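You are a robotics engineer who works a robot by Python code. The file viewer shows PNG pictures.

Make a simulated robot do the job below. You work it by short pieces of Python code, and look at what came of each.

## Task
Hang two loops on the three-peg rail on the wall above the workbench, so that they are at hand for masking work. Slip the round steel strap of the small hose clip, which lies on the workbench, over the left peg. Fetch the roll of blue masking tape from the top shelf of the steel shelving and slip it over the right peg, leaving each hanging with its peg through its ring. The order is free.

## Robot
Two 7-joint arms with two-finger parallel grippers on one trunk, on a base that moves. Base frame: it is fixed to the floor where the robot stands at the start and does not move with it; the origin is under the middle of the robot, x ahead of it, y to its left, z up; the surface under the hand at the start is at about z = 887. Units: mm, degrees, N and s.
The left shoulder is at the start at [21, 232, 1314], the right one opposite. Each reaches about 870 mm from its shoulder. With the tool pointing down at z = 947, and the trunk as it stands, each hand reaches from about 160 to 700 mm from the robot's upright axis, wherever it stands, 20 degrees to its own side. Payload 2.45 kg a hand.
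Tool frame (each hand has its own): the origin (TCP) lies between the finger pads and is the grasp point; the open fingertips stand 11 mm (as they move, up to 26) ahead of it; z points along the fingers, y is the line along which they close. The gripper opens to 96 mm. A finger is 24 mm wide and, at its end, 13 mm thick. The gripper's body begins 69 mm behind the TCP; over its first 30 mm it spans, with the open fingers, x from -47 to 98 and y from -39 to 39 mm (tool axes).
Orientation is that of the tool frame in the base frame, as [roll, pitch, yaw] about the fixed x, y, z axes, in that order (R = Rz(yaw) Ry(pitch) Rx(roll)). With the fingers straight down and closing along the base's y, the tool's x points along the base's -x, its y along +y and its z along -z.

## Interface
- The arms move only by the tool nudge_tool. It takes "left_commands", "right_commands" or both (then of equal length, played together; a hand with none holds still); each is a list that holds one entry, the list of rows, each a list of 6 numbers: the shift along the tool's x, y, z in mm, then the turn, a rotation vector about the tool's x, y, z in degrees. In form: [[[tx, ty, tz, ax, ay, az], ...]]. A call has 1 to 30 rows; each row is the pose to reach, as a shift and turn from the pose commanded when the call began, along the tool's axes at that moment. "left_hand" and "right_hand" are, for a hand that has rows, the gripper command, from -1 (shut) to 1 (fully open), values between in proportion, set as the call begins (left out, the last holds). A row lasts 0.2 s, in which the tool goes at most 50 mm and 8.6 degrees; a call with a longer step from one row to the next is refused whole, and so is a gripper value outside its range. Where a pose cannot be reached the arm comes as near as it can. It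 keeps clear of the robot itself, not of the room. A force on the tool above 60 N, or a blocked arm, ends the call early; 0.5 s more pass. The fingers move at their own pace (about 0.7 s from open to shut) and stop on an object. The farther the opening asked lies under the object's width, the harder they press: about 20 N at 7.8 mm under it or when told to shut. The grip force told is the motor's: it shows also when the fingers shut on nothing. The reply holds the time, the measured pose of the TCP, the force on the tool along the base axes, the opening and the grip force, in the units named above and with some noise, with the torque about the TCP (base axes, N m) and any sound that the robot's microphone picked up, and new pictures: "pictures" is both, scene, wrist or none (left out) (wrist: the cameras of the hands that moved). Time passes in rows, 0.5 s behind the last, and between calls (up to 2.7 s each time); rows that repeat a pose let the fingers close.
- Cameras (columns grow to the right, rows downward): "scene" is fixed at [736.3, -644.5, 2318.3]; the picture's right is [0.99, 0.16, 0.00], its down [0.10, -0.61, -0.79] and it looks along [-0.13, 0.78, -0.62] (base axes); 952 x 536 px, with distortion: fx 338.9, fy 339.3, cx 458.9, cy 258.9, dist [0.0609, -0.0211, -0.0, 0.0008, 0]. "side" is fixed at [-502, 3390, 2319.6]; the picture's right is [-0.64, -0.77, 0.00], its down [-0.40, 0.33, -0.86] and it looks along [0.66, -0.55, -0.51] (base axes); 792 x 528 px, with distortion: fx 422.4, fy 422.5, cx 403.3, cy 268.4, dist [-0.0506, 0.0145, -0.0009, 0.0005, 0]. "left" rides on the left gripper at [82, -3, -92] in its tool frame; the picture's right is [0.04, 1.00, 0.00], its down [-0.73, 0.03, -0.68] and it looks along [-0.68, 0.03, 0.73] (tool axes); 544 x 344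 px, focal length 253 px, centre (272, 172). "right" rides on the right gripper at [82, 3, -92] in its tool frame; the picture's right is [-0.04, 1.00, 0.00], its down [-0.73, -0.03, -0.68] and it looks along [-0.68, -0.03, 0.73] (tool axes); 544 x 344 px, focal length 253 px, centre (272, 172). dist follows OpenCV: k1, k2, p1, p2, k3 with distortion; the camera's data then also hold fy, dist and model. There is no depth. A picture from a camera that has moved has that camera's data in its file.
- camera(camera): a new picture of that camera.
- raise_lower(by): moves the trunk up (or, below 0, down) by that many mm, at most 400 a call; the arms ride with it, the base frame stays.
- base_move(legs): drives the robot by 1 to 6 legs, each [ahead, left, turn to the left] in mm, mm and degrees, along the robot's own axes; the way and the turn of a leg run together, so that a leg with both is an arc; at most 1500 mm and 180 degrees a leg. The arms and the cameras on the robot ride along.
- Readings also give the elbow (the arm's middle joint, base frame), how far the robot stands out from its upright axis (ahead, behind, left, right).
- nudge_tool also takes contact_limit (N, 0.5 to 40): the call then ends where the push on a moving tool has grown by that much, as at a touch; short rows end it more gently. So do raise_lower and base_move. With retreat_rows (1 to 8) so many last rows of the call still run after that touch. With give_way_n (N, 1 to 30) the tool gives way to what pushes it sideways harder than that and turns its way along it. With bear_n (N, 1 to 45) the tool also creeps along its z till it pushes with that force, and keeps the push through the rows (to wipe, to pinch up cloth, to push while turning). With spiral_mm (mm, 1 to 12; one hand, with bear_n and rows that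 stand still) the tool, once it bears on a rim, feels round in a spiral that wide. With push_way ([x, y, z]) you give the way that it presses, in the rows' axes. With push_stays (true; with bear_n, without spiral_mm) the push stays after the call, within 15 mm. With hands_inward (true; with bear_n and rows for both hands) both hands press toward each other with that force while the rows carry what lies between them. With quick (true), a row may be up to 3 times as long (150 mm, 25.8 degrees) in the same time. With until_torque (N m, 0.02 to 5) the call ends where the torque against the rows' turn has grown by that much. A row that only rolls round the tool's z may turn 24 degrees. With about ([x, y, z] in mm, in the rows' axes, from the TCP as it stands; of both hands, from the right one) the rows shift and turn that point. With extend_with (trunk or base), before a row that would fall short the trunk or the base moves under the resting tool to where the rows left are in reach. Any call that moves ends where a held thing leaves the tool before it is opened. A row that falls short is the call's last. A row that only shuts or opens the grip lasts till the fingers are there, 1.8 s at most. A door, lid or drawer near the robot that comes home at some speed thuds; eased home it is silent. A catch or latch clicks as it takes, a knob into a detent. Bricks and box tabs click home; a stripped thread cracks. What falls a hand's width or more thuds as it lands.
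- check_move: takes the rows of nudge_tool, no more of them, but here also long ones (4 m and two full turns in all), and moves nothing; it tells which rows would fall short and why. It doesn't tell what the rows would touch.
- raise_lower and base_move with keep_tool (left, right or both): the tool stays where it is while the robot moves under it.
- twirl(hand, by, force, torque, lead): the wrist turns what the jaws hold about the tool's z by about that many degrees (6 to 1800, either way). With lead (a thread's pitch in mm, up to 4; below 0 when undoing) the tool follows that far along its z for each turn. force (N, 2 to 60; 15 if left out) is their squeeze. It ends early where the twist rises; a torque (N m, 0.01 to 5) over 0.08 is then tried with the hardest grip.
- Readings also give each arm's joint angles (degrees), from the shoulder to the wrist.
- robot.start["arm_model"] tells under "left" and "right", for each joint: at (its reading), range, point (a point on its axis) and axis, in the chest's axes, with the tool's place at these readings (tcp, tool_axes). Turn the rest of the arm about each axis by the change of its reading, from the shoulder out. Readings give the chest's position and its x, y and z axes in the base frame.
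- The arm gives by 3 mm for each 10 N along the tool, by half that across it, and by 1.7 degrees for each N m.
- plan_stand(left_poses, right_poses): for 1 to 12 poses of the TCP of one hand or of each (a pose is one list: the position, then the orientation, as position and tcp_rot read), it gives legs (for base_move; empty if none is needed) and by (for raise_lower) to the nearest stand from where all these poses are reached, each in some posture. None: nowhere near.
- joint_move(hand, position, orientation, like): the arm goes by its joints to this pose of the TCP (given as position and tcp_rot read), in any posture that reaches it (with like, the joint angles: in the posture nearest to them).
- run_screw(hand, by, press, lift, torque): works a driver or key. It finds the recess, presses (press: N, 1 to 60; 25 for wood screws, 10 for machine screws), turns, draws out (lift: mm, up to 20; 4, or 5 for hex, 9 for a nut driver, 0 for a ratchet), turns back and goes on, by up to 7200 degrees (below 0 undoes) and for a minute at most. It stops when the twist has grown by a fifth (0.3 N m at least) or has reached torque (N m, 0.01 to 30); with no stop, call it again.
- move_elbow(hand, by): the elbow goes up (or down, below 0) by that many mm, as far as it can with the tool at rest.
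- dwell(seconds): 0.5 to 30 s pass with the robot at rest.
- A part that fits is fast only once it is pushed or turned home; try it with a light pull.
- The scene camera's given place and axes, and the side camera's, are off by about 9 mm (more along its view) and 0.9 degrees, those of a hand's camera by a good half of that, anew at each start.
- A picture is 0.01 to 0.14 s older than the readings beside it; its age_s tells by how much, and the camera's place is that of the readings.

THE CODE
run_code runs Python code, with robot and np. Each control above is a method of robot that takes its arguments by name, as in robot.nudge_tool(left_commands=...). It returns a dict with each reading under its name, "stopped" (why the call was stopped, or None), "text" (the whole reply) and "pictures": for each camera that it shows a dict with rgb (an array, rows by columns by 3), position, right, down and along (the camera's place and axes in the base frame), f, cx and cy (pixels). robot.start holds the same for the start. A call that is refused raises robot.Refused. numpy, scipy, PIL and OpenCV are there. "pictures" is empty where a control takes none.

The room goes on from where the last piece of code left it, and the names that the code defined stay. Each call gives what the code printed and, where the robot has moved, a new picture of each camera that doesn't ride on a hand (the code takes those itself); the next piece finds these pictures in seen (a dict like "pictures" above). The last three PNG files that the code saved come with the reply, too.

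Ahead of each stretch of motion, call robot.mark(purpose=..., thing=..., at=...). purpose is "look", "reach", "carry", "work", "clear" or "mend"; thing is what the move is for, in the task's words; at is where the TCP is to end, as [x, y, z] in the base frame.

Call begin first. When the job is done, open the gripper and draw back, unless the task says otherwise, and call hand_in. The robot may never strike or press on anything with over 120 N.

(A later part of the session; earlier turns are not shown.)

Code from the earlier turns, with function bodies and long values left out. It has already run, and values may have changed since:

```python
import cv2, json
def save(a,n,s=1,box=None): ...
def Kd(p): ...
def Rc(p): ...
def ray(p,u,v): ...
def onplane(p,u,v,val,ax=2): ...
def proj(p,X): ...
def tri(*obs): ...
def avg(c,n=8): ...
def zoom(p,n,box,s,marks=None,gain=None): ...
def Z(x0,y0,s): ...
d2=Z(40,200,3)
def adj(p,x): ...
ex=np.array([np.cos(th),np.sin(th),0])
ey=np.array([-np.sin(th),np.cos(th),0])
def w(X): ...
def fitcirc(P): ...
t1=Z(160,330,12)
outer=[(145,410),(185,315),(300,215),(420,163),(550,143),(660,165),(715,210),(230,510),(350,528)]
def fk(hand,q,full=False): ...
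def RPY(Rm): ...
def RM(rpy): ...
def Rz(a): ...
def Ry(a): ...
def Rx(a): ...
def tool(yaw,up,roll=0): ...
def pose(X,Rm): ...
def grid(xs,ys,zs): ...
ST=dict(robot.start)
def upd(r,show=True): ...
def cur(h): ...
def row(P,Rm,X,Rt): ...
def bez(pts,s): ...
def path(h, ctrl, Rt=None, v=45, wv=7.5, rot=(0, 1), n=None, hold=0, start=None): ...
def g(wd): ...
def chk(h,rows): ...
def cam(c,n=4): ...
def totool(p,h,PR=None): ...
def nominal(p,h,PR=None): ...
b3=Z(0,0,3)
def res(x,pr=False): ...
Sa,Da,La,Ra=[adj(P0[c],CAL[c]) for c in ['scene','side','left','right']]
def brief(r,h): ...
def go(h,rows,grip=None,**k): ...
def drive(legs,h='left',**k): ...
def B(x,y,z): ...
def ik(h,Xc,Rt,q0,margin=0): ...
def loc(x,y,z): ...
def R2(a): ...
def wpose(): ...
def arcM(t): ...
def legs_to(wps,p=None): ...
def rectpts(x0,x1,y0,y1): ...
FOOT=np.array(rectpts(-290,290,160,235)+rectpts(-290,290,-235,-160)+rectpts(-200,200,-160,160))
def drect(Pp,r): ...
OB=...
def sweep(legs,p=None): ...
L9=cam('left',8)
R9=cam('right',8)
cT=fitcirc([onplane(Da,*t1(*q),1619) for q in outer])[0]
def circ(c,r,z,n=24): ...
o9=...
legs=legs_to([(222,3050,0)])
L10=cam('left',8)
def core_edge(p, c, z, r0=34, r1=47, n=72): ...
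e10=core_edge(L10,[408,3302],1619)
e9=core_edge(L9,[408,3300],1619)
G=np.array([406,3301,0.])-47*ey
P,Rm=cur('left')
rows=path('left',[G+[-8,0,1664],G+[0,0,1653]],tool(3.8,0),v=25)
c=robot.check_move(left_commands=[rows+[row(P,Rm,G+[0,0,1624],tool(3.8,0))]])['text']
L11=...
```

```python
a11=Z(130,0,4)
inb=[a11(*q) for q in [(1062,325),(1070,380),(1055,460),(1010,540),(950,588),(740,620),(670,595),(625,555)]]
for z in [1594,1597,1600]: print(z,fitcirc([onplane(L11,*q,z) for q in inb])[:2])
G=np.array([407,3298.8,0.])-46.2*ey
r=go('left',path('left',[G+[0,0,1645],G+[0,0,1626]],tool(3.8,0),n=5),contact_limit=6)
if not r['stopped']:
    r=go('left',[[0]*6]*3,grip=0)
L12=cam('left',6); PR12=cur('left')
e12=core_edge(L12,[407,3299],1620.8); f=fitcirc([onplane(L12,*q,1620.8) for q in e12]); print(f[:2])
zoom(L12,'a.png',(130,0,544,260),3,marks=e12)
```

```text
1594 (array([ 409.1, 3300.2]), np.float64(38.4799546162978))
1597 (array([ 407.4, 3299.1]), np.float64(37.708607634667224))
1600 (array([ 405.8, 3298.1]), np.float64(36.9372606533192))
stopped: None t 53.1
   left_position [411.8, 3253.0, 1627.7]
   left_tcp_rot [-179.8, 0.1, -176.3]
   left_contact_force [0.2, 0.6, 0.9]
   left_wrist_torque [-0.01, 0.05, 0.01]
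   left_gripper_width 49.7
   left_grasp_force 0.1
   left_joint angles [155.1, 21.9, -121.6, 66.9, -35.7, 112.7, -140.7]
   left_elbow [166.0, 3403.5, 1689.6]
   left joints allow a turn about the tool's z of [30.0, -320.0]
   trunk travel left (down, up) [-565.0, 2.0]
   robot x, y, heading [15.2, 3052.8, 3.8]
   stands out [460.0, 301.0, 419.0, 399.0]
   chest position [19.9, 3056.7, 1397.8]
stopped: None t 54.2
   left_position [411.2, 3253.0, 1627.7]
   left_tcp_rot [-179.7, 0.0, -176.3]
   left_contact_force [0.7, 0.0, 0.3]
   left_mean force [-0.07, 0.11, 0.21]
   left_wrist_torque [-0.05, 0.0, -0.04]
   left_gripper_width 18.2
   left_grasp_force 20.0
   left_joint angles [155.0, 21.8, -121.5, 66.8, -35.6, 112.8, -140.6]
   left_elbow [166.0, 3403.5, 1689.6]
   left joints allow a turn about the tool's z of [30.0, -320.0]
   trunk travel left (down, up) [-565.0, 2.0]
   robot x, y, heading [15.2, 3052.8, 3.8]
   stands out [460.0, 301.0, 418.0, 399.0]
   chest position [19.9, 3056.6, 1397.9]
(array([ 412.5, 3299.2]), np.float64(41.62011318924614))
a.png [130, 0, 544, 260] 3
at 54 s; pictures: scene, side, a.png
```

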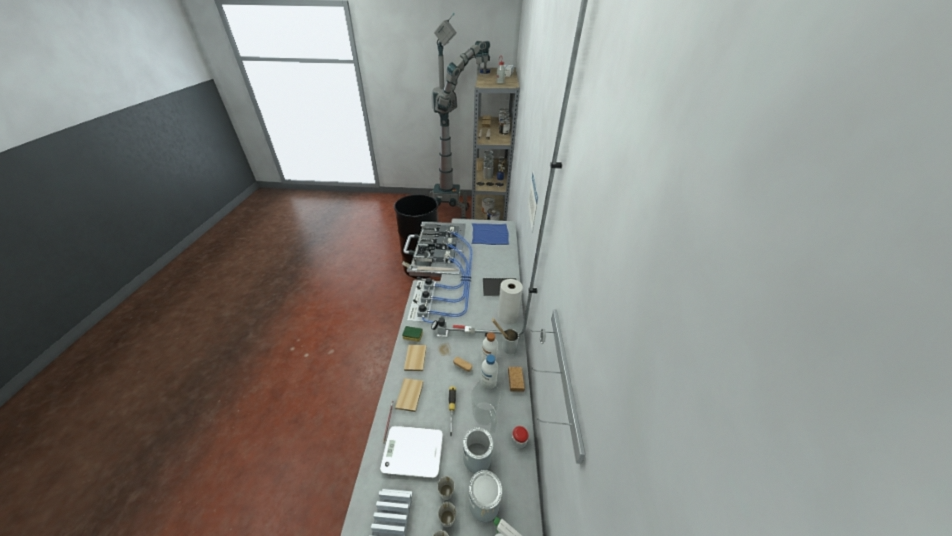

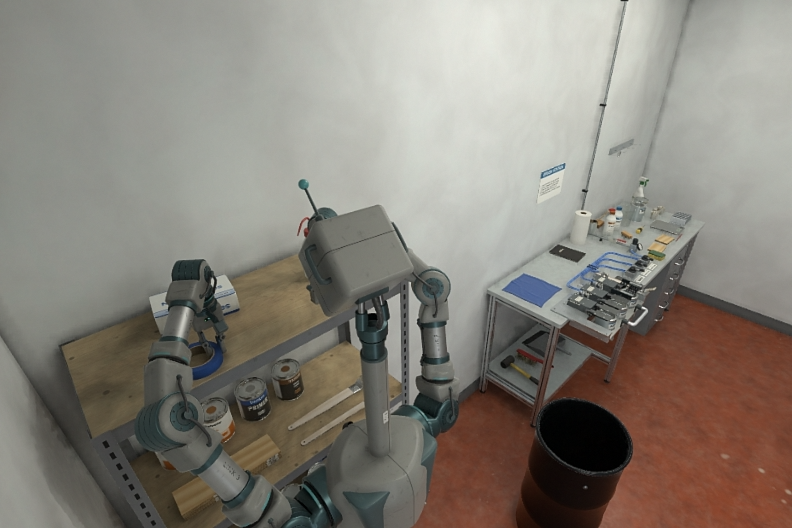

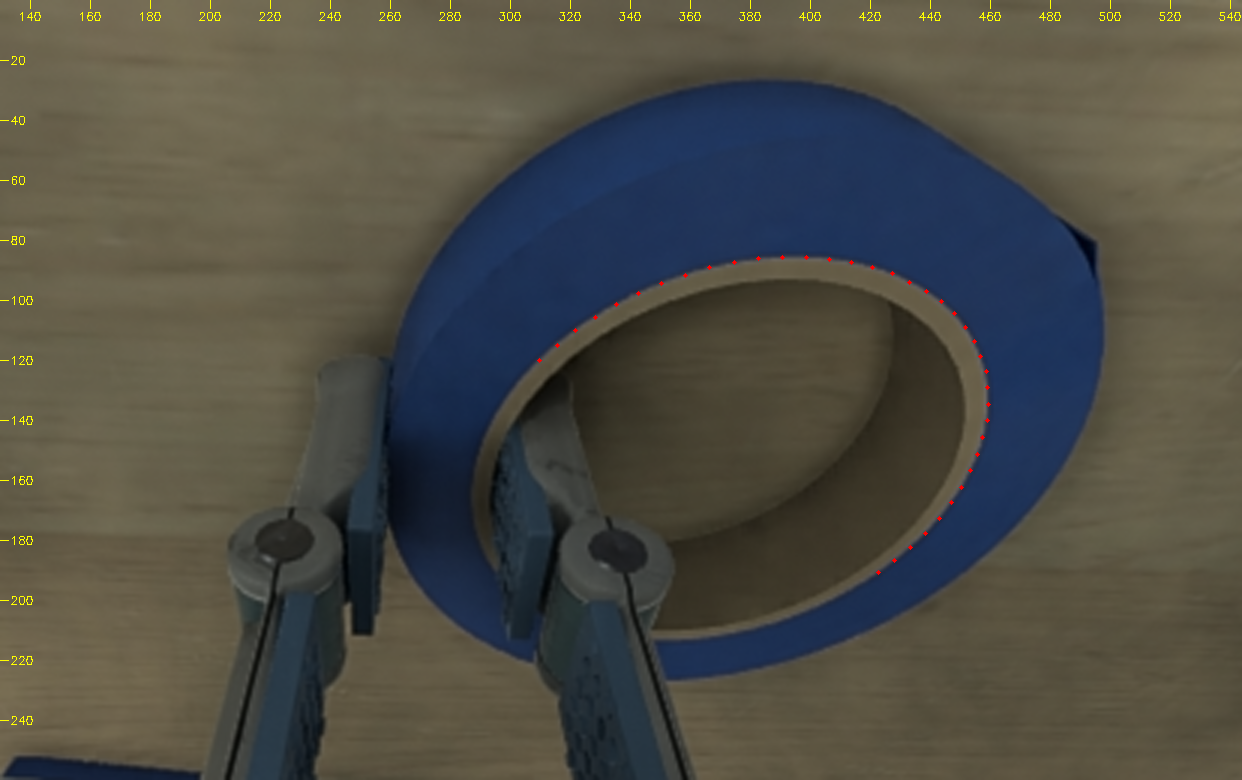

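```python
robot.mark(purpose='carry',thing='roll of blue masking tape to the right peg',at=[float(v) for v in B(888,-309,1409)])
P,Rm=cur('left'); T=loc(352,185,1660)
rows=path('left',[P+[0,0,28],P+[-15,0,32],T],tool(3.8,0),v=22)
c=robot.check_move(left_commands=[rows])['text']; print(len(rows),c)
if c.startswith('every'): r=go('left',rows)
L13=cam('left',6); T13=totool(L13,'left')
e13=core_edge(T13,[-4,46],6.5); print(fitcirc([onplane(T13,*q,6.5) for q in e13])[:2])
zoom(L13,'a.png',(130,0,544,260),3,marks=e12)
def asif(stand,Xw,up=90):
    l=R2(-stand[2])@(np.array(Xw[:2])-stand[:2]); return loc(l[0],l[1],Xw[2]),tool(ST['robot x, y, heading'][2]-stand[2],up)
P,Rm=cur('left')
for st in [(-85,-100,-55),(-75,-120,-62),(-55,-60,-70),(-55,-160,-70),(-35,-120,-80),(-20,-150,-90)]:
    st=np.array(st,float)
    rows=[row(P,Rm,*asif(st,X)) for X in [(780,-309,1445),(895,-309,1445),(895,-309,1400)]]
    print(st,robot.check_move(left_commands=[rows])['text']); sweep([[0,0,0]],st)
```

```text
6 every row is in reach
stopped: None t 55.9
   left_position [353.4, 3259.3, 1656.8]
   left_tcp_rot [-180.0, 0.5, -176.2]
   left_contact_force [0.4, 0.4, 0.5]
   left_wrist_torque [-0.03, 0.0, 0.01]
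   left_gripper_width 18.2
   left_grasp_force 19.5
   left_joint angles [164.9, 22.9, -126.9, 71.1, -29.0, 114.8, -140.9]
   left_elbow [116.5, 3408.0, 1704.7]
   left joints allow a turn about the tool's z of [30.0, -320.0]
   trunk travel left (down, up) [-565.0, 2.0]
   robot x, y, heading [15.2, 3052.8, 3.8]
   stands out [408.0, 301.0, 427.0, 398.0]
   chest position [19.4, 3056.8, 1397.8]
(array([-3.1, 46.5]), np.float64(41.47000393955402))
a.png [130, 0, 544, 260] 3
[ -85. -100.  -55.] every row is in reach
[0 0 0] -> [ -85. -100.  -55.] {'cab': 26, 'handles': 0}
[ -75. -120.  -62.] every row is in reach
[0 0 0] -> [ -75. -120.  -62.] {'cab': 31, 'handles': 0}
[-55. -60. -70.] every row is in reach
[0 0 0] -> [-55. -60. -70.] {'cab': 34, 'handles': 2}
[ -55. -160.  -70.] left hand would fall short: row 1 (row 1: joint 5 at its end (1 is at the shoulder); short by 65.0 mm and 12.0 degrees; another posture of the arm reaches the last pose; with extend_with the robot looks for a place from which the rows are in reach)
[0 0 0] -> [ -55. -160.  -70.] {'cab': 34, 'handles': 27}
[ -35. -120.  -80.] left hand would fall short: row 1, 2, 3 (row 1: joint 1, 6 at its end (1 is at the shoulder); short by 425.0 mm and 77.0 degrees; another posture of the arm reaches the last pose; with extend_with the robot looks for a place from which the rows are in reach)
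[0 0 0] -> [ -35. -120.  -80.] {'cab': 53, 'handles': 33}
[ -20. -150.  -90.] left hand would fall short: row 1, 2, 3 (row 1: joint 1, 6 at its end (1 is at the shoulder); short by 580.0 mm and 102.0 degrees; another posture of the arm reaches the last pose; with extend_with the robot looks for a place from which the rows are in reach)
[0 0 0] -> [ -20. -150.  -90.] {'cab': 84, 'handles': 52}
at 56 s; pictures: scene, side, a.png
```

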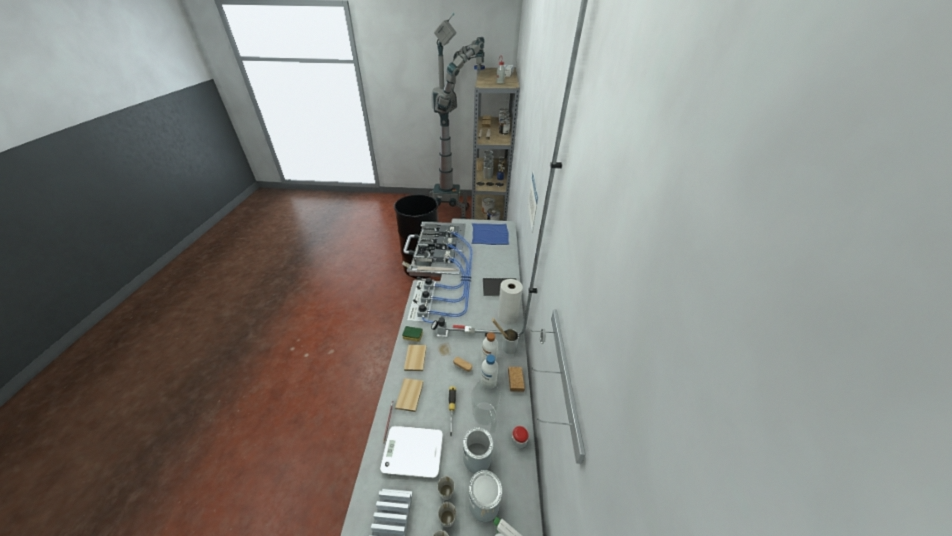

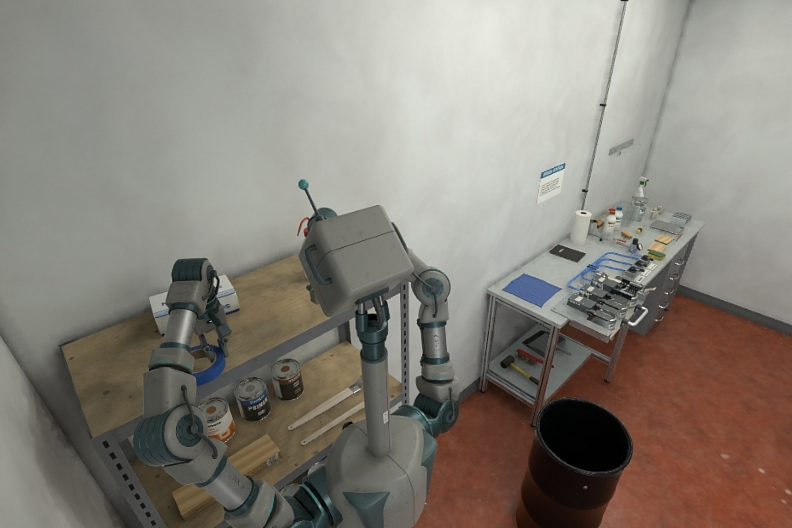

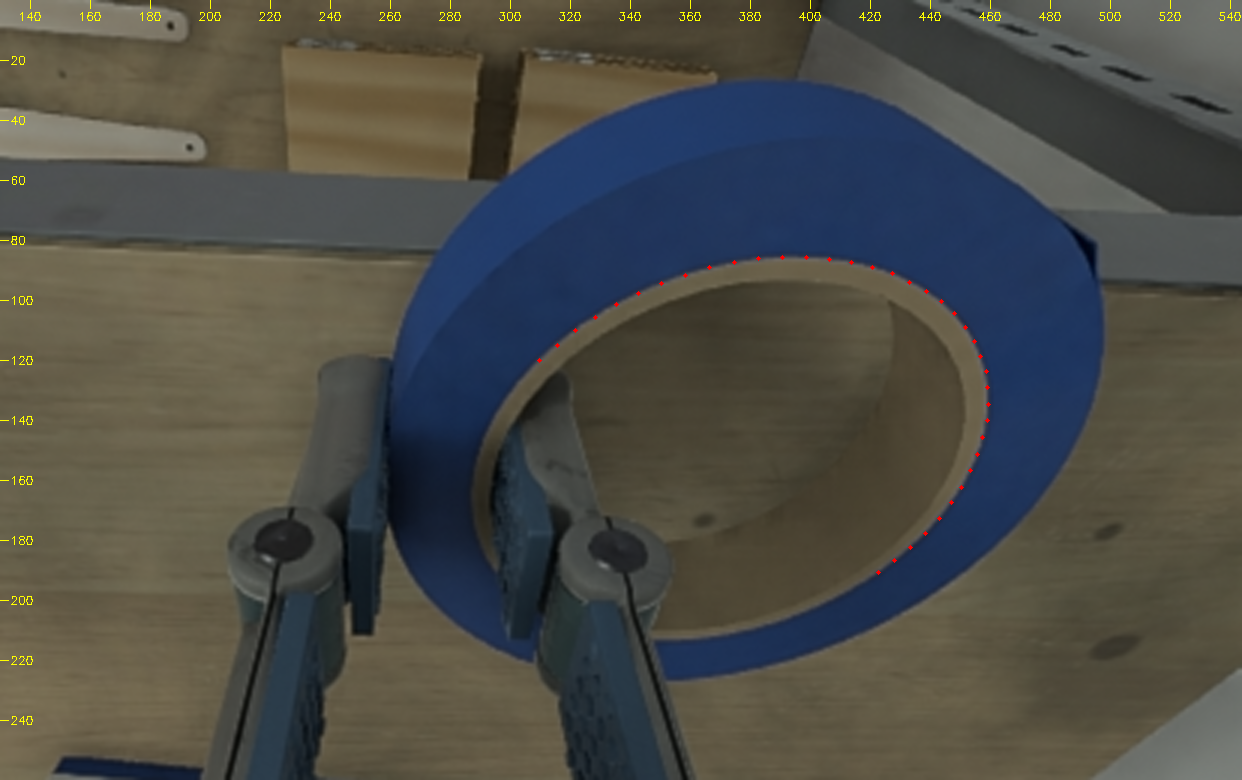

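```python
LEGS=np.array(rectpts(-250,250,150,220)+rectpts(-250,250,-220,-150)+rectpts(-170,170,-240,240))
def clear(st):
    return int(min(drect(FOOT@R2(st[2]).T+st[:2],OB['cab']),drect(LEGS@R2(st[2]).T+st[:2],OB['handles'])))
import time; t0=time.time()
P,Rm=cur('left')
for hd in [-55,-62,-70,-76]:
  for x in [-125,-100,-75]:
    line=[]
    for y in [-20,-80,-140,-200,-260]:
        st=np.array([x,y,hd],float)
        rows=[row(P,Rm,*asif(st,X)) for X in [(790,-309,1440),(892,-309,1440),(892,-309,1402)]]
        tx=robot.check_move(left_commands=[rows])['text']
        line.append((y,clear(st),'ok' if tx.startswith('every') else tx[28:70]))
    print(hd,x,line)
    if time.time()-t0>200: break
print(time.time()-t0)
```

```text
-55 -125 [(-20, 66, 'row 2, 3 (row 2: the arm is stretched; sho'), (-80, 66, 'row 2, 3 (row 2: the arm is stretched; sho'), (-140, 66, 'row 2, 3 (row 2: the arm is stretched; sho'), (-200, 66, 'ok'), (-260, 66, 'row 1, 2 (row 1: joint 3, 5 at its end (1 ')]
-55 -100 [(-20, 41, 'row 2, 3 (row 2: the arm is stretched; sho'), (-80, 41, 'row 2, 3 (row 2: the arm is stretched; sho'), (-140, 41, 'ok'), (-200, 41, 'ok'), (-260, 41, 'row 1, 2, 3 (row 1: joint 3, 5 at its end ')]
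-55 -75 [(-20, 16, 'row 2, 3 (row 2: the arm is stretched; sho'), (-80, 16, 'ok'), (-140, 16, 'ok'), (-200, 16, 'ok'), (-260, 16, 'row 1, 2, 3 (row 1: joint 3, 5 at its end ')]
-62 -125 [(-20, 81, 'row 2, 3 (row 2: the arm is stretched; sho'), (-80, 81, 'row 2, 3 (row 2: the arm is stretched; sho'), (-140, 81, 'ok'), (-200, 81, 'row 1, 2 (row 1: joint 3, 5 at its end (1 '), (-260, 81, 'row 1 (row 1: joint 5 at its end (1 is at ')]
-62 -100 [(-20, 56, 'row 2, 3 (row 2: the arm is stretched; sho'), (-80, 56, 'ok'), (-140, 56, 'ok'), (-200, 56, 'row 1, 2, 3 (row 1: joint 3, 5 at its end '), (-260, 56, 'row 1 (row 1: joint 5 at its end (1 is at ')]
-62 -75 [(-20, 31, 'ok'), (-80, 31, 'ok'), (-140, 31, 'ok'), (-200, 31, 'row 1, 2, 3 (row 1: joint 3, 5 at its end '), (-260, 31, 'row 1 (row 1: joint 5 at its end (1 is at ')]
-70 -125 [(-20, 100, 'row 2, 3 (row 2: the arm is stretched; sho'), (-80, 100, 'ok'), (-140, 100, 'row 1, 2 (row 1: joint 3, 5 at its end (1 '), (-200, 104, 'row 1 (row 1: joint 5 at its end (1 is at '), (-260, 104, 'ok')]
-70 -100 [(-20, 75, 'ok'), (-80, 75, 'row 1 (row 1: joint 3, 5 at its end (1 is '), (-140, 75, 'row 1, 2, 3 (row 1: joint 3, 5 at its end '), (-200, 79, 'row 1 (row 1: joint 5 at its end (1 is at '), (-260, 79, 'row 1 (row 1: joint 1, 6 at its end (1 is ')]
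-70 -75 [(-20, 50, 'ok'), (-80, 50, 'row 1, 2 (row 1: joint 3, 5 at its end (1 '), (-140, 50, 'row 1, 2, 3 (row 1: joint 5 at its end (1 '), (-200, 54, 'row 1 (row 1: joint 5 at its end (1 is at '), (-260, 54, 'row 1 (row 1: joint 1, 6 at its end (1 is ')]
-76 -125 [(-20, 119, 'ok'), (-80, 119, 'row 1, 2, 3 (row 1: joint 5 at its end (1 '), (-140, 119, 'ok'), (-200, 119, 'row 1, 2 (row 1: joint 1, 6 at its end (1 '), (-260, 126, 'row 1, 2, 3 (row 1: joint 1, 6 at its end ')]
-76 -100 [(-20, 94, 'row 1 (row 1: joint 3, 5 at its end (1 is '), (-80, 94, 'row 1, 2, 3 (row 1: joint 3, 5 at its end '), (-140, 94, 'ok'), (-200, 94, 'row 1, 2, 3 (row 1: joint 1, 6 at its end '), (-260, 101, 'row 1, 2, 3 (row 1: joint 1, 6 at its end ')]
-76 -75 [(-20, 69, 'row 1, 2 (row 1: joint 3, 5 at its end (1 '), (-80, 69, 'row 1 (row 1: joint 5 at its end (1 is at '), (-140, 69, 'ok'), (-200, 69, 'row 1, 2, 3 (row 1: joint 1, 6 at its end '), (-260, 76, 'row 1, 2, 3 (row 1: joint 1, 6 at its end ')]
35.15201997756958
at 56 s; pictures: scene, side
```

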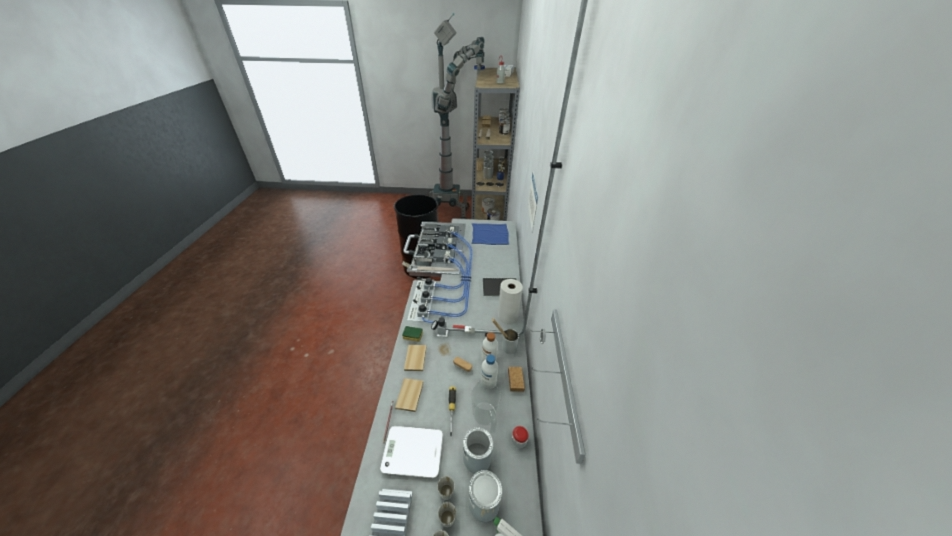

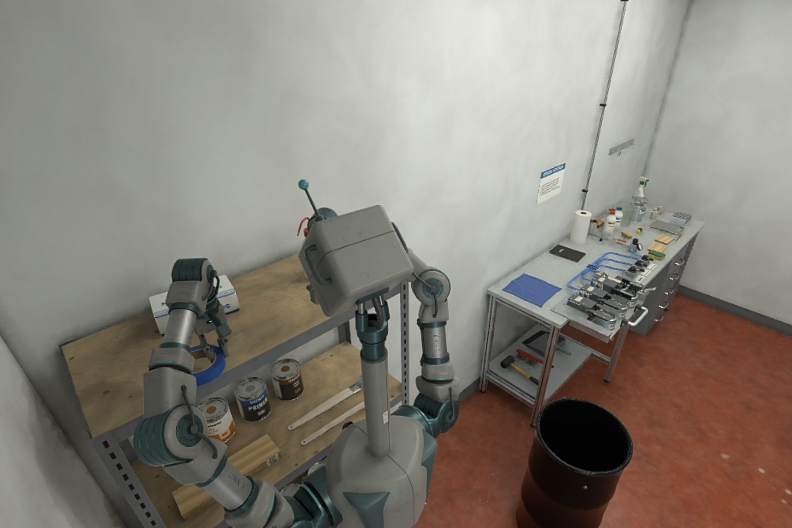

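```python
legs=legs_to([(-580,2480,0),(-600,1700,0),(-430,700,-35),(-200,0,-60)]); sweep(legs)
r=drive(legs); print(wpose())
L14=cam('left',4); zoom(L14,'a.png',(0,0,544,344),2,marks=e12)
```

```text
[-797.5 -565.1    0. ] -> [-580. 2480.    0.] {'shelf': 45, 'bin': 177}
[ -20. -780.    0.] -> [-600. 1700.    0.] {'bin': 144}
[ 470.1 -916.8  -35. ] -> [-430.  700.  -35.] {'bin': 156}
[ 676.8 -305.8  -25. ] -> [-200.   -0.  -60.] {'cab': 151, 'handles': 119}
stopped: None t 73.9
   left_position [134.4, -197.0, 1657.3]
   left_tcp_rot [179.6, 0.1, 124.1]
   left_contact_force [0.3, -0.1, -1.2]
   left_wrist_torque [-0.01, 0.03, -0.01]
   left_gripper_width 18.2
   left_grasp_force 19.9
   left_joint angles [164.8, 22.7, -126.9, 71.0, -29.1, 115.1, -140.9]
   left_elbow [140.2, 82.3, 1707.0]
   trunk travel left (down, up) [-564.0, 2.0]
   robot x, y, heading [-211.1, -6.6, -55.9]
   stands out [409.0, 313.0, 426.0, 398.0]
   chest position [-210.3, -8.6, 1396.9]
[-211.1    7.4  -59.7]
a.png [0, 0, 544, 344] 2
at 74 s; pictures: scene, side, a.png
```

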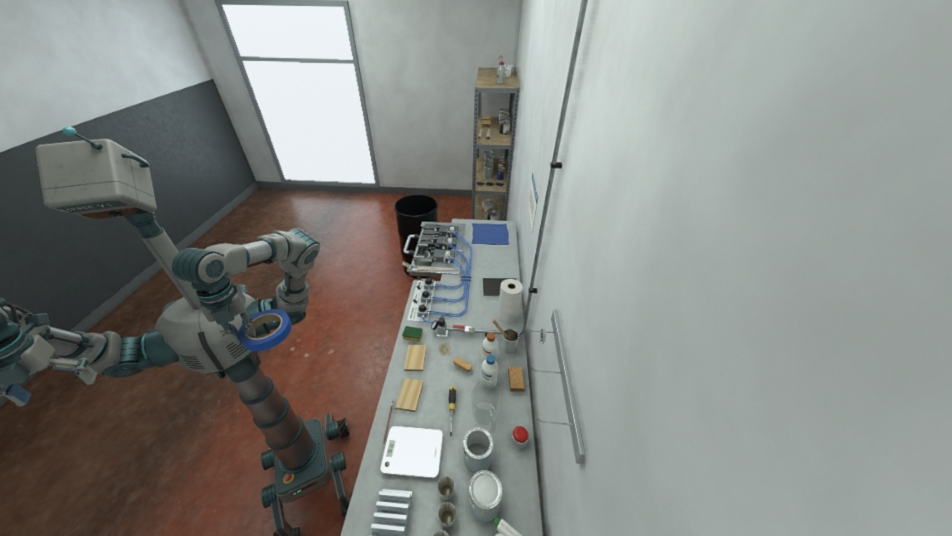

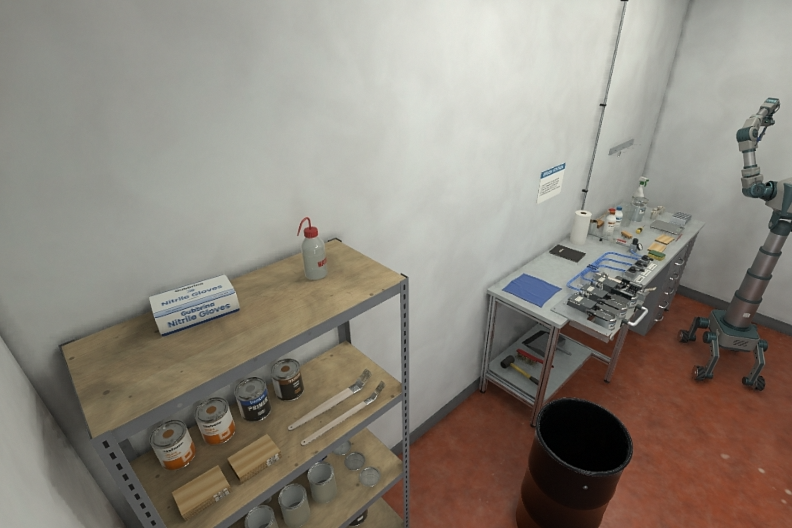

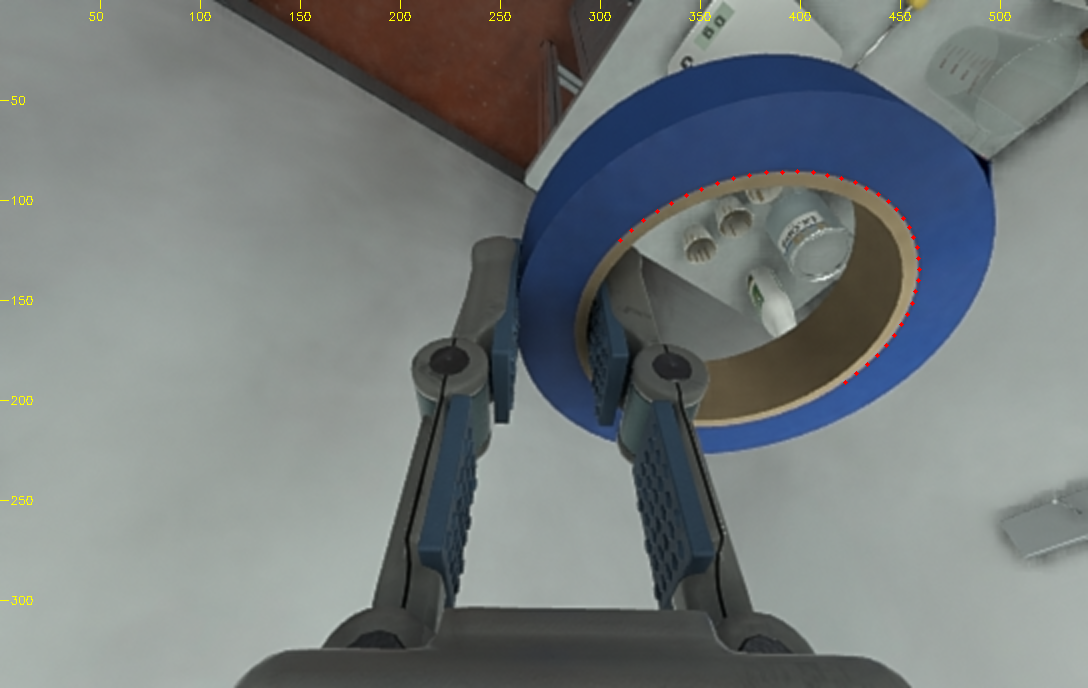

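```python
legs=legs_to([(-88,-105,-60)]); sweep(legs); print(clear(np.array([-88,-105,-60.])))
r=drive(legs); print(wpose())
P,Rm=cur('left')
rows=path('left',[B(650,-309.5,1445),B(803,-309.5,1440)],tool(3.8,90),rot=(0,.95))
c=robot.check_move(left_commands=[rows+[row(P,Rm,B(*X),tool(3.8,90)) for X in [(892,-309.5,1435),(892,-309.5,1402)]]])['text']; print(len(rows),c)
pegR=[B(853,-263,1456),B(865,-263,1446),B(941,-263,1447)]
if c.startswith('every') and not r['stopped']:
    r=go('left',rows); print(w(cur('left')[0]))
    L15=cam('left',6); S15=cam('scene',6)
    zoom(L15,'a.png',(200,0,544,260),4,marks=np.r_[proj(L15,pegR),e12])
    zoom(S15,'b.png',(480,370,600,480),8,marks=proj(S15,pegR))
```

```text
[159.   50.   -0.3] -> [ -88. -105.  -60.] {'cab': 39, 'handles': 7}
39
stopped: None t 76.0
   left_position [262.1, -301.8, 1656.6]
   left_tcp_rot [179.7, 0.0, 123.8]
   left_contact_force [-0.8, -0.5, -0.1]
   left_wrist_torque [-0.06, 0.03, -0.03]
   left_gripper_width 18.2
   left_grasp_force 19.6
   left_joint angles [164.8, 22.8, -126.9, 71.0, -29.1, 115.1, -140.9]
   left_elbow [268.7, -23.4, 1708.4]
   trunk travel left (down, up) [-564.0, 2.0]
   robot x, y, heading [-86.2, -108.0, -56.7]
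   stands out [411.0, 309.0, 426.0, 398.0]
   chest position [-81.1, -112.7, 1396.6]
[ -93.2 -102.   -60.5]
18 every row is in reach
stopped: None t 80.6
   left_position [820.6, -254.3, 1441.2]
   left_tcp_rot [-125.1, 89.7, -121.3]
   left_contact_force [-0.2, -1.2, -0.6]
   left_wrist_torque [-0.05, 0.02, 0.0]
   left_gripper_width 18.2
   left_grasp_force 20.4
   left_joint angles [122.5, 57.9, -133.6, 75.0, -163.5, 69.4, -79.4]
   left_elbow [451.4, 9.4, 1485.6]
   left joints allow a turn about the tool's z of [100.0, -250.0]
   trunk travel left (down, up) [-564.0, 2.0]
   robot x, y, heading [-86.6, -108.3, -56.7]
   stands out [654.0, 309.0, 708.0, 397.0]
   chest position [-79.0, -111.5, 1395.9]
[ 801.9 -308.1 1441.2]
a.png [200, 0, 544, 260] 4
b.png [480, 370, 600, 480] 8
at 81 s; pictures: scene, side, a.png, b.png
```

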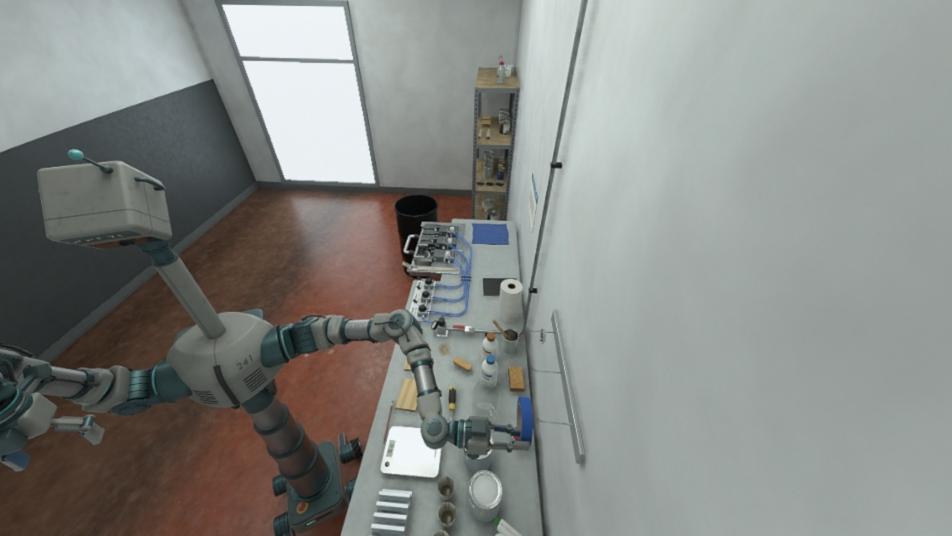

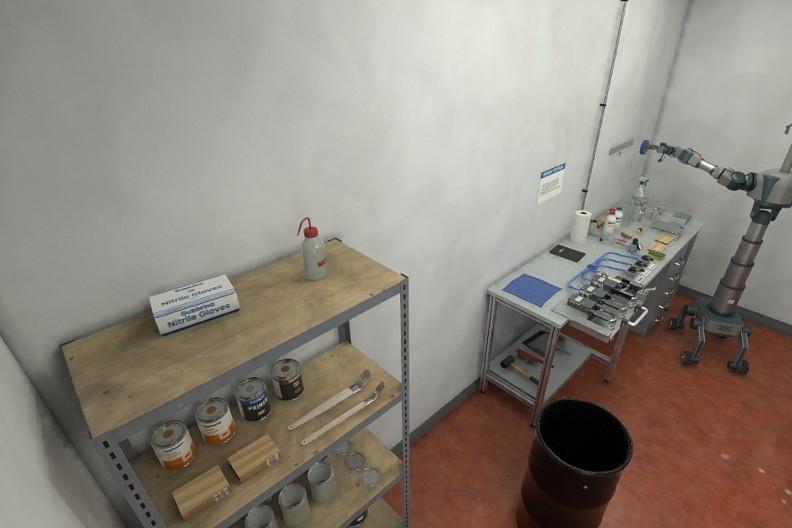

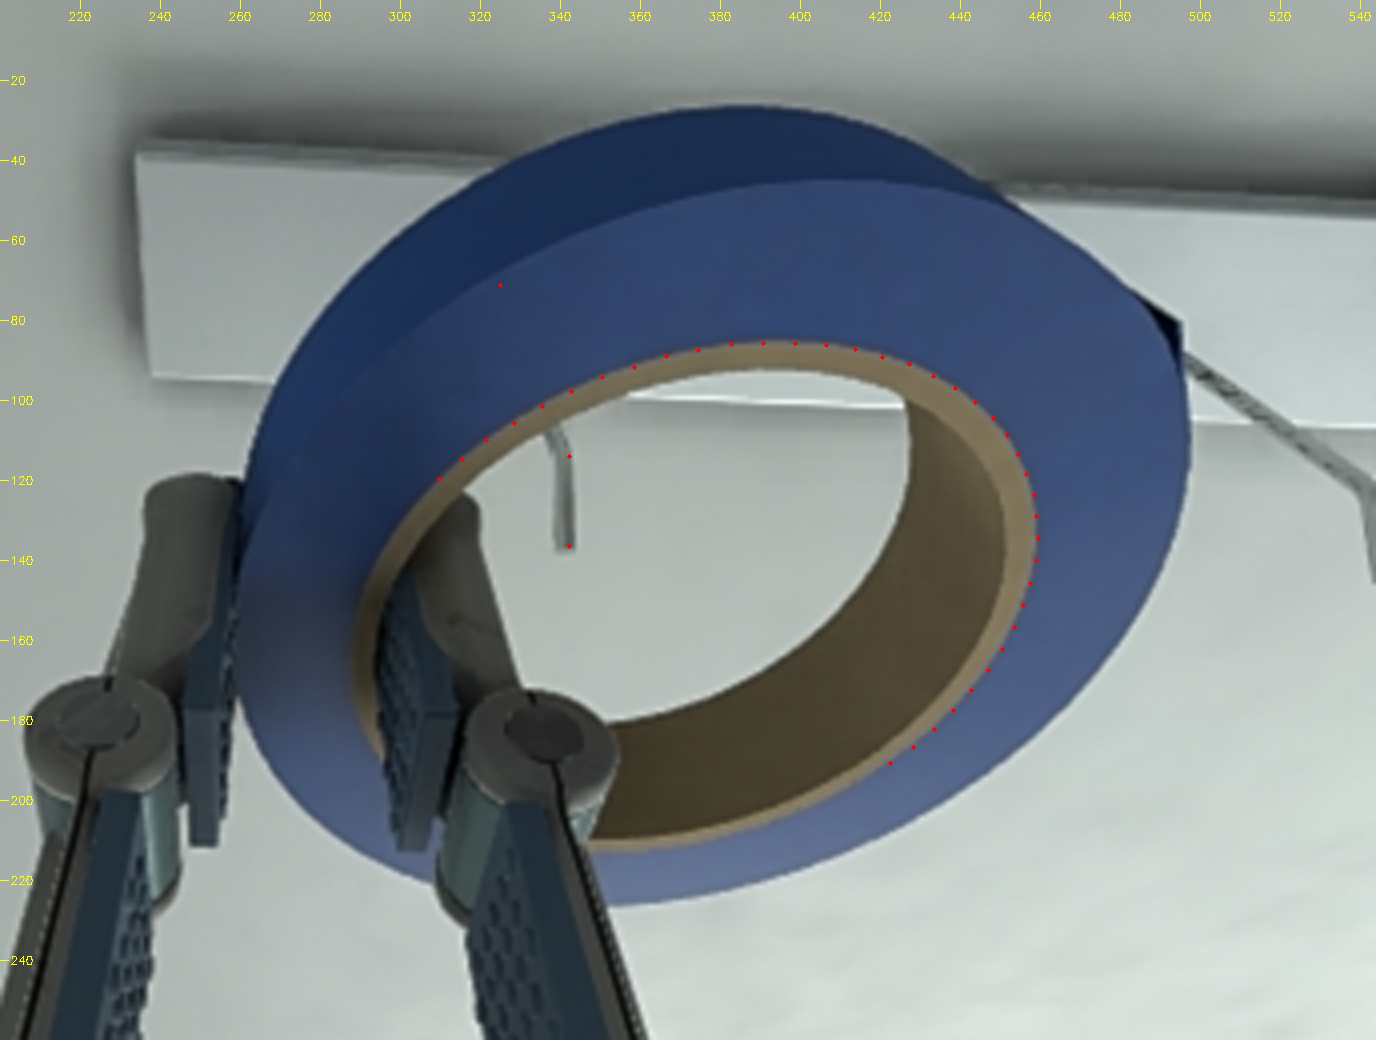

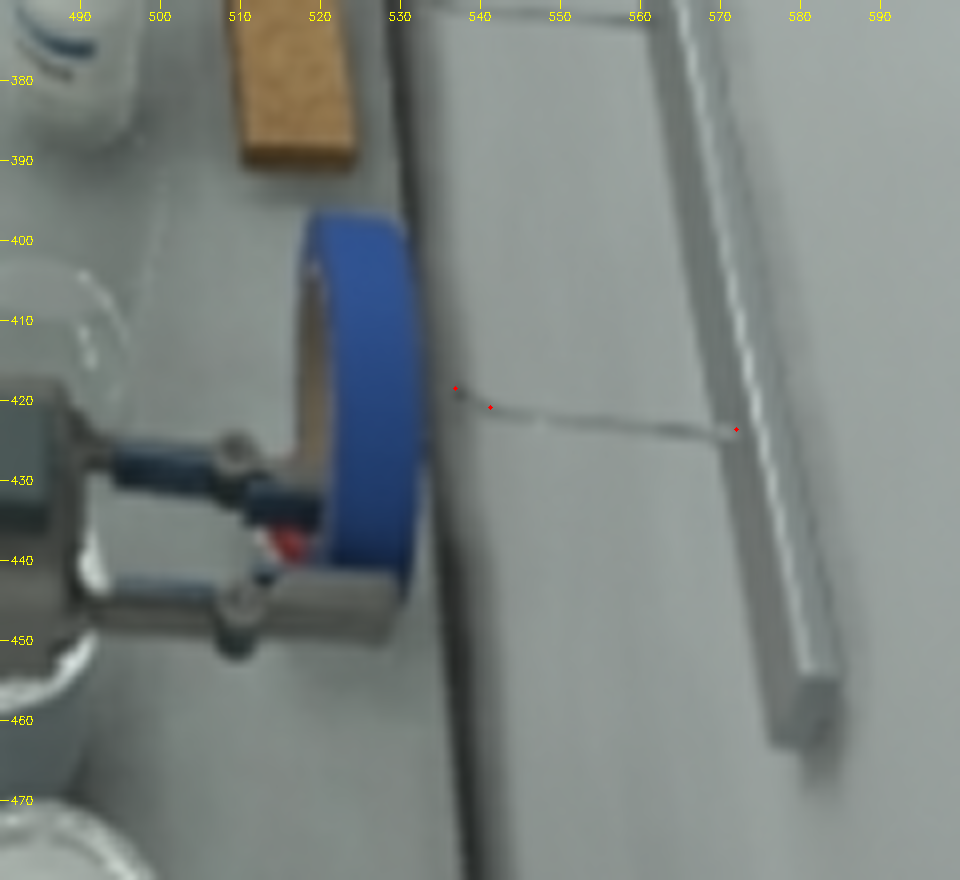

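```python
rows=path('left',[B(880,-310.3,1438),B(888,-310.3,1436),B(888,-310.3,1405)],tool(3.8,90),v=8)
c=robot.check_move(left_commands=[rows])['text']; print(len(rows),c)
if c.startswith('every'):
    r=go('left',rows,contact_limit=2.5); print(w(cur('left')[0]))
    L16=cam('left',6); S16=cam('scene',6)
    zoom(L16,'a.png',(200,0,544,330),3,marks=np.r_[proj(L16,pegR),e12])
    zoom(S16,'b.png',(480,370,600,480),8,marks=proj(S16,pegR))
```

```text
16 every row is in reach
stopped: stopped in row 16 (left hand): the force on the tool changed by as much as was asked; the commanded pose now lies on the row's line, as far along as the tool got t 85.7
   left_position [908.8, -251.2, 1410.8]
   left_tcp_rot [55.0, 89.7, 58.9]
   left_contact_force [-1.0, 0.6, -1.0]
   left_wrist_torque [-0.05, 0.04, 0.01]
   left_gripper_width 18.2
   left_grasp_force 19.9
   left_joint angles [107.9, 48.8, -131.5, 43.7, -160.6, 49.2, -76.8]
   left_elbow [453.5, -59.9, 1450.2]
   left joints allow a turn about the tool's z of [100.0, -250.0]
   trunk travel left (down, up) [-565.0, 2.0]
   robot x, y, heading [-86.6, -108.2, -56.7]
   stands out [700.0, 309.0, 783.0, 397.0]
   chest position [-78.5, -111.9, 1395.8]
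   stopped in row 16 (left hand) the force on the tool changed by as much as was asked; the commanded pose now lies on the row's line, as far along as the tool got
[ 890.2 -310.9 1410.8]
a.png [200, 0, 544, 330] 3
b.png [480, 370, 600, 480] 8
at 86 s; pictures: scene, side, a.png, b.png
```

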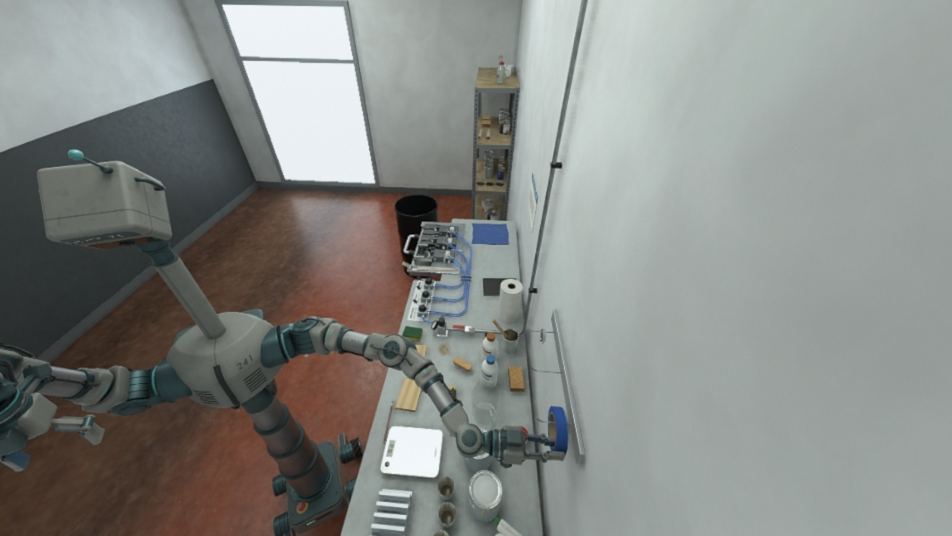

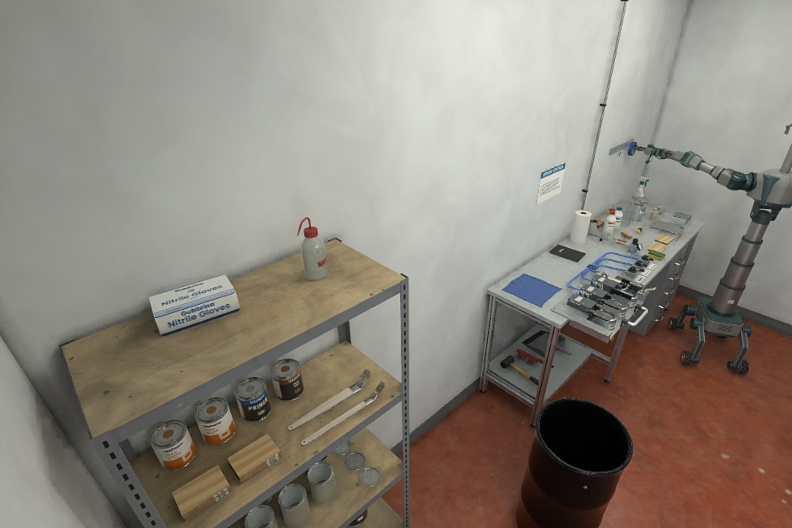

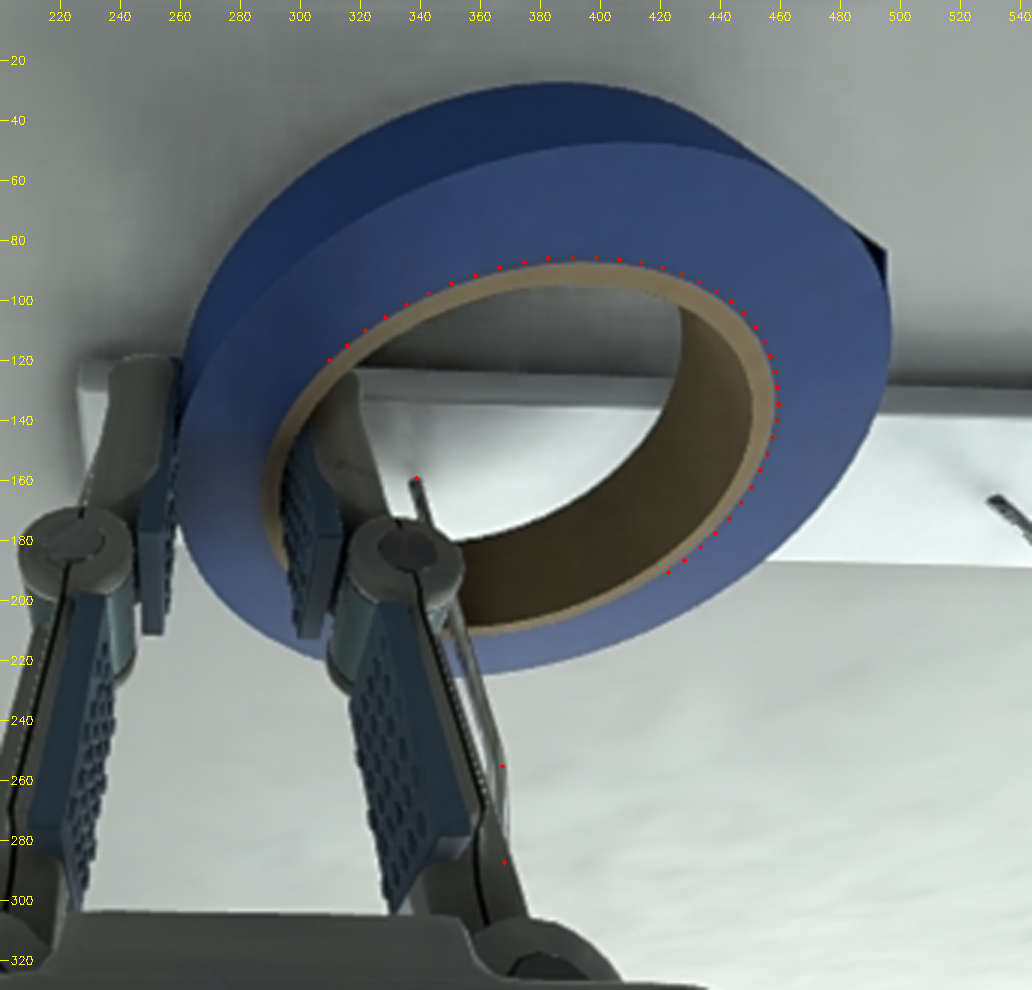

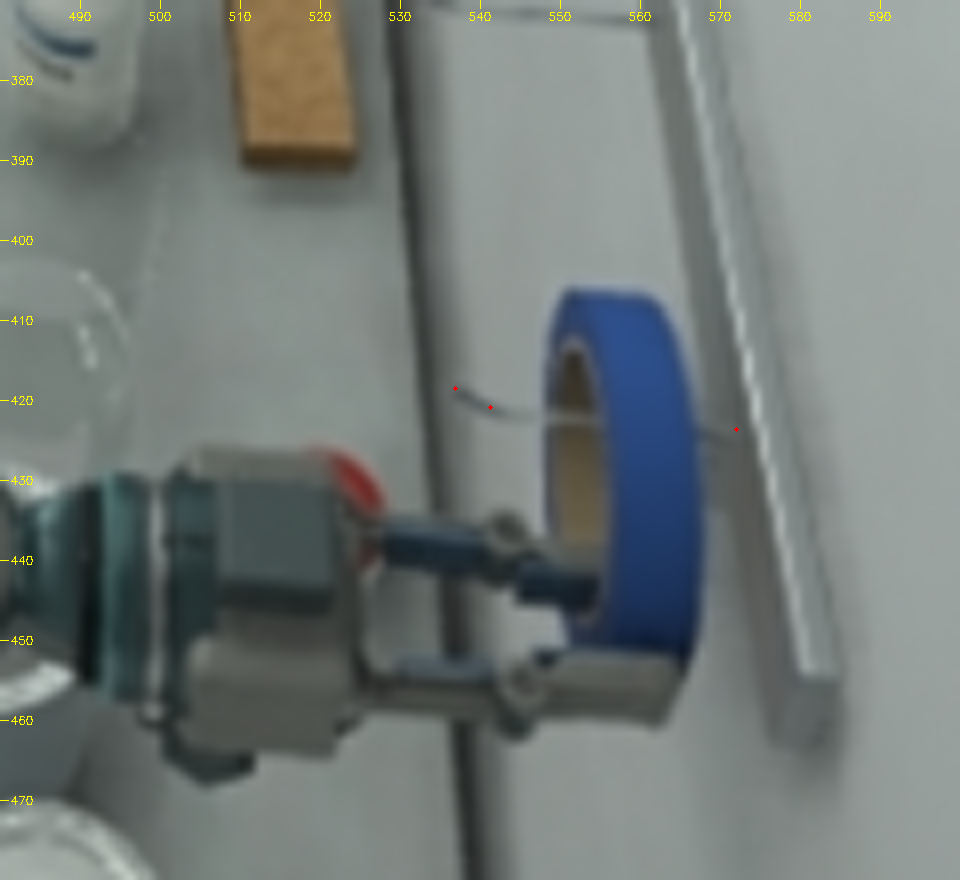

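```python
P,Rm=cur('left'); T=P-170*ex
rows=[[0]*6]*4+path('left',[T],tool(-6,90),v=28,rot=(.35,1))
c=robot.check_move(left_commands=[rows])['text']; print(len(rows),c)
if c.startswith('every'):
    robot.mark(purpose='clear',thing='roll of blue masking tape on the right peg',at=[float(v) for v in T])
    r=go('left',rows,grip=52); print(w(cur('left')[0]))
    L17=cam('left',6); S17=cam('scene',6)
    zoom(L17,'a.png',(0,0,544,344),2)
    zoom(S17,'b.png',(480,300,600,480),6)
```

```text
13 left hand would fall short: row 11, 12, 13 (row 11: joint 3, 5 at its end (1 is at the shoulder); short by 25.0 mm and 3.0 degrees; another posture of the arm reaches the last pose; with extend_with the robot looks for a place from which the rows are in reach)
at 86 s; pictures: scene, side
```

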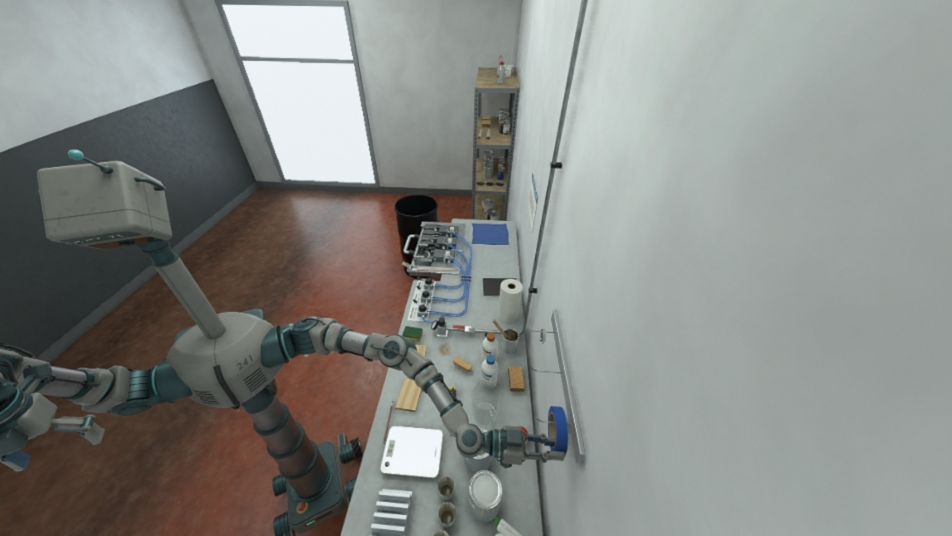

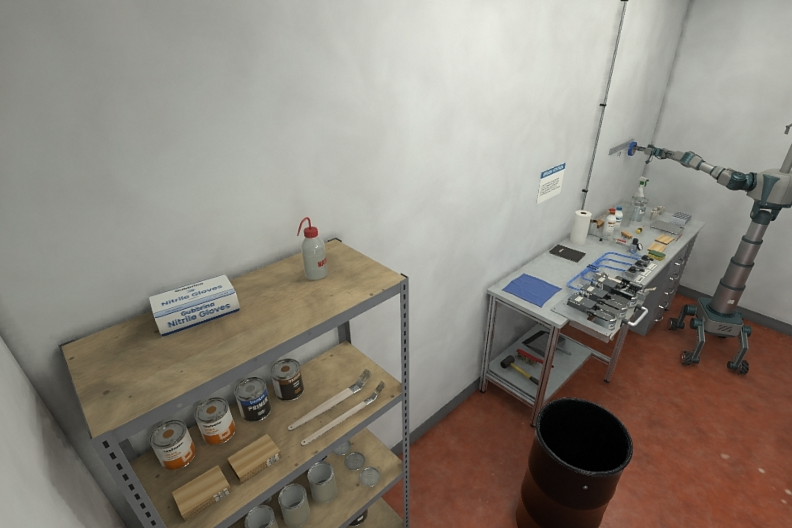

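```python
P,Rm=cur('left'); T=P-190*ex
rows=[[0]*6]*4+path('left',[T],tool(3.8,65),v=28,rot=(.25,1))
c=robot.check_move(left_commands=[rows])['text']; print(len(rows),c)
if c.startswith('every'):
    robot.mark(purpose='clear',thing='roll of blue masking tape on the right peg',at=[float(v) for v in T])
    r=go('left',rows,grip=56); print(w(cur('left')[0]))
    L17=cam('left',6); S17=cam('scene',6)
    zoom(L17,'a.png',(0,0,544,344),2)
    zoom(S17,'b.png',(480,300,600,480),6)
```

```text
13 every row is in reach
stopped: None t 89.3
   left_position [720.2, -264.6, 1410.0]
   left_tcp_rot [-179.9, 65.2, -176.0]
   left_contact_force [-0.2, -1.4, 0.9]
   left_wrist_torque [0.0, -0.02, -0.02]
   left_gripper_width 56.2
   left_grasp_force 0.0
   left_joint angles [129.6, 61.1, -127.4, 91.5, -137.4, 84.0, -90.6]
   left_elbow [446.8, 32.7, 1499.0]
   left joints allow a turn about the tool's z of [80.0, -280.0]
   trunk travel left (down, up) [-565.0, 2.0]
   robot x, y, heading [-86.6, -108.3, -56.7]
   stands out [623.0, 309.0, 627.0, 397.0]
   chest position [-81.3, -111.4, 1395.3]
[ 701.1 -311.7 1410. ]
a.png [0, 0, 544, 344] 2
b.png [480, 300, 600, 480] 6
at 89 s; pictures: scene, side, a.png, b.png
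```

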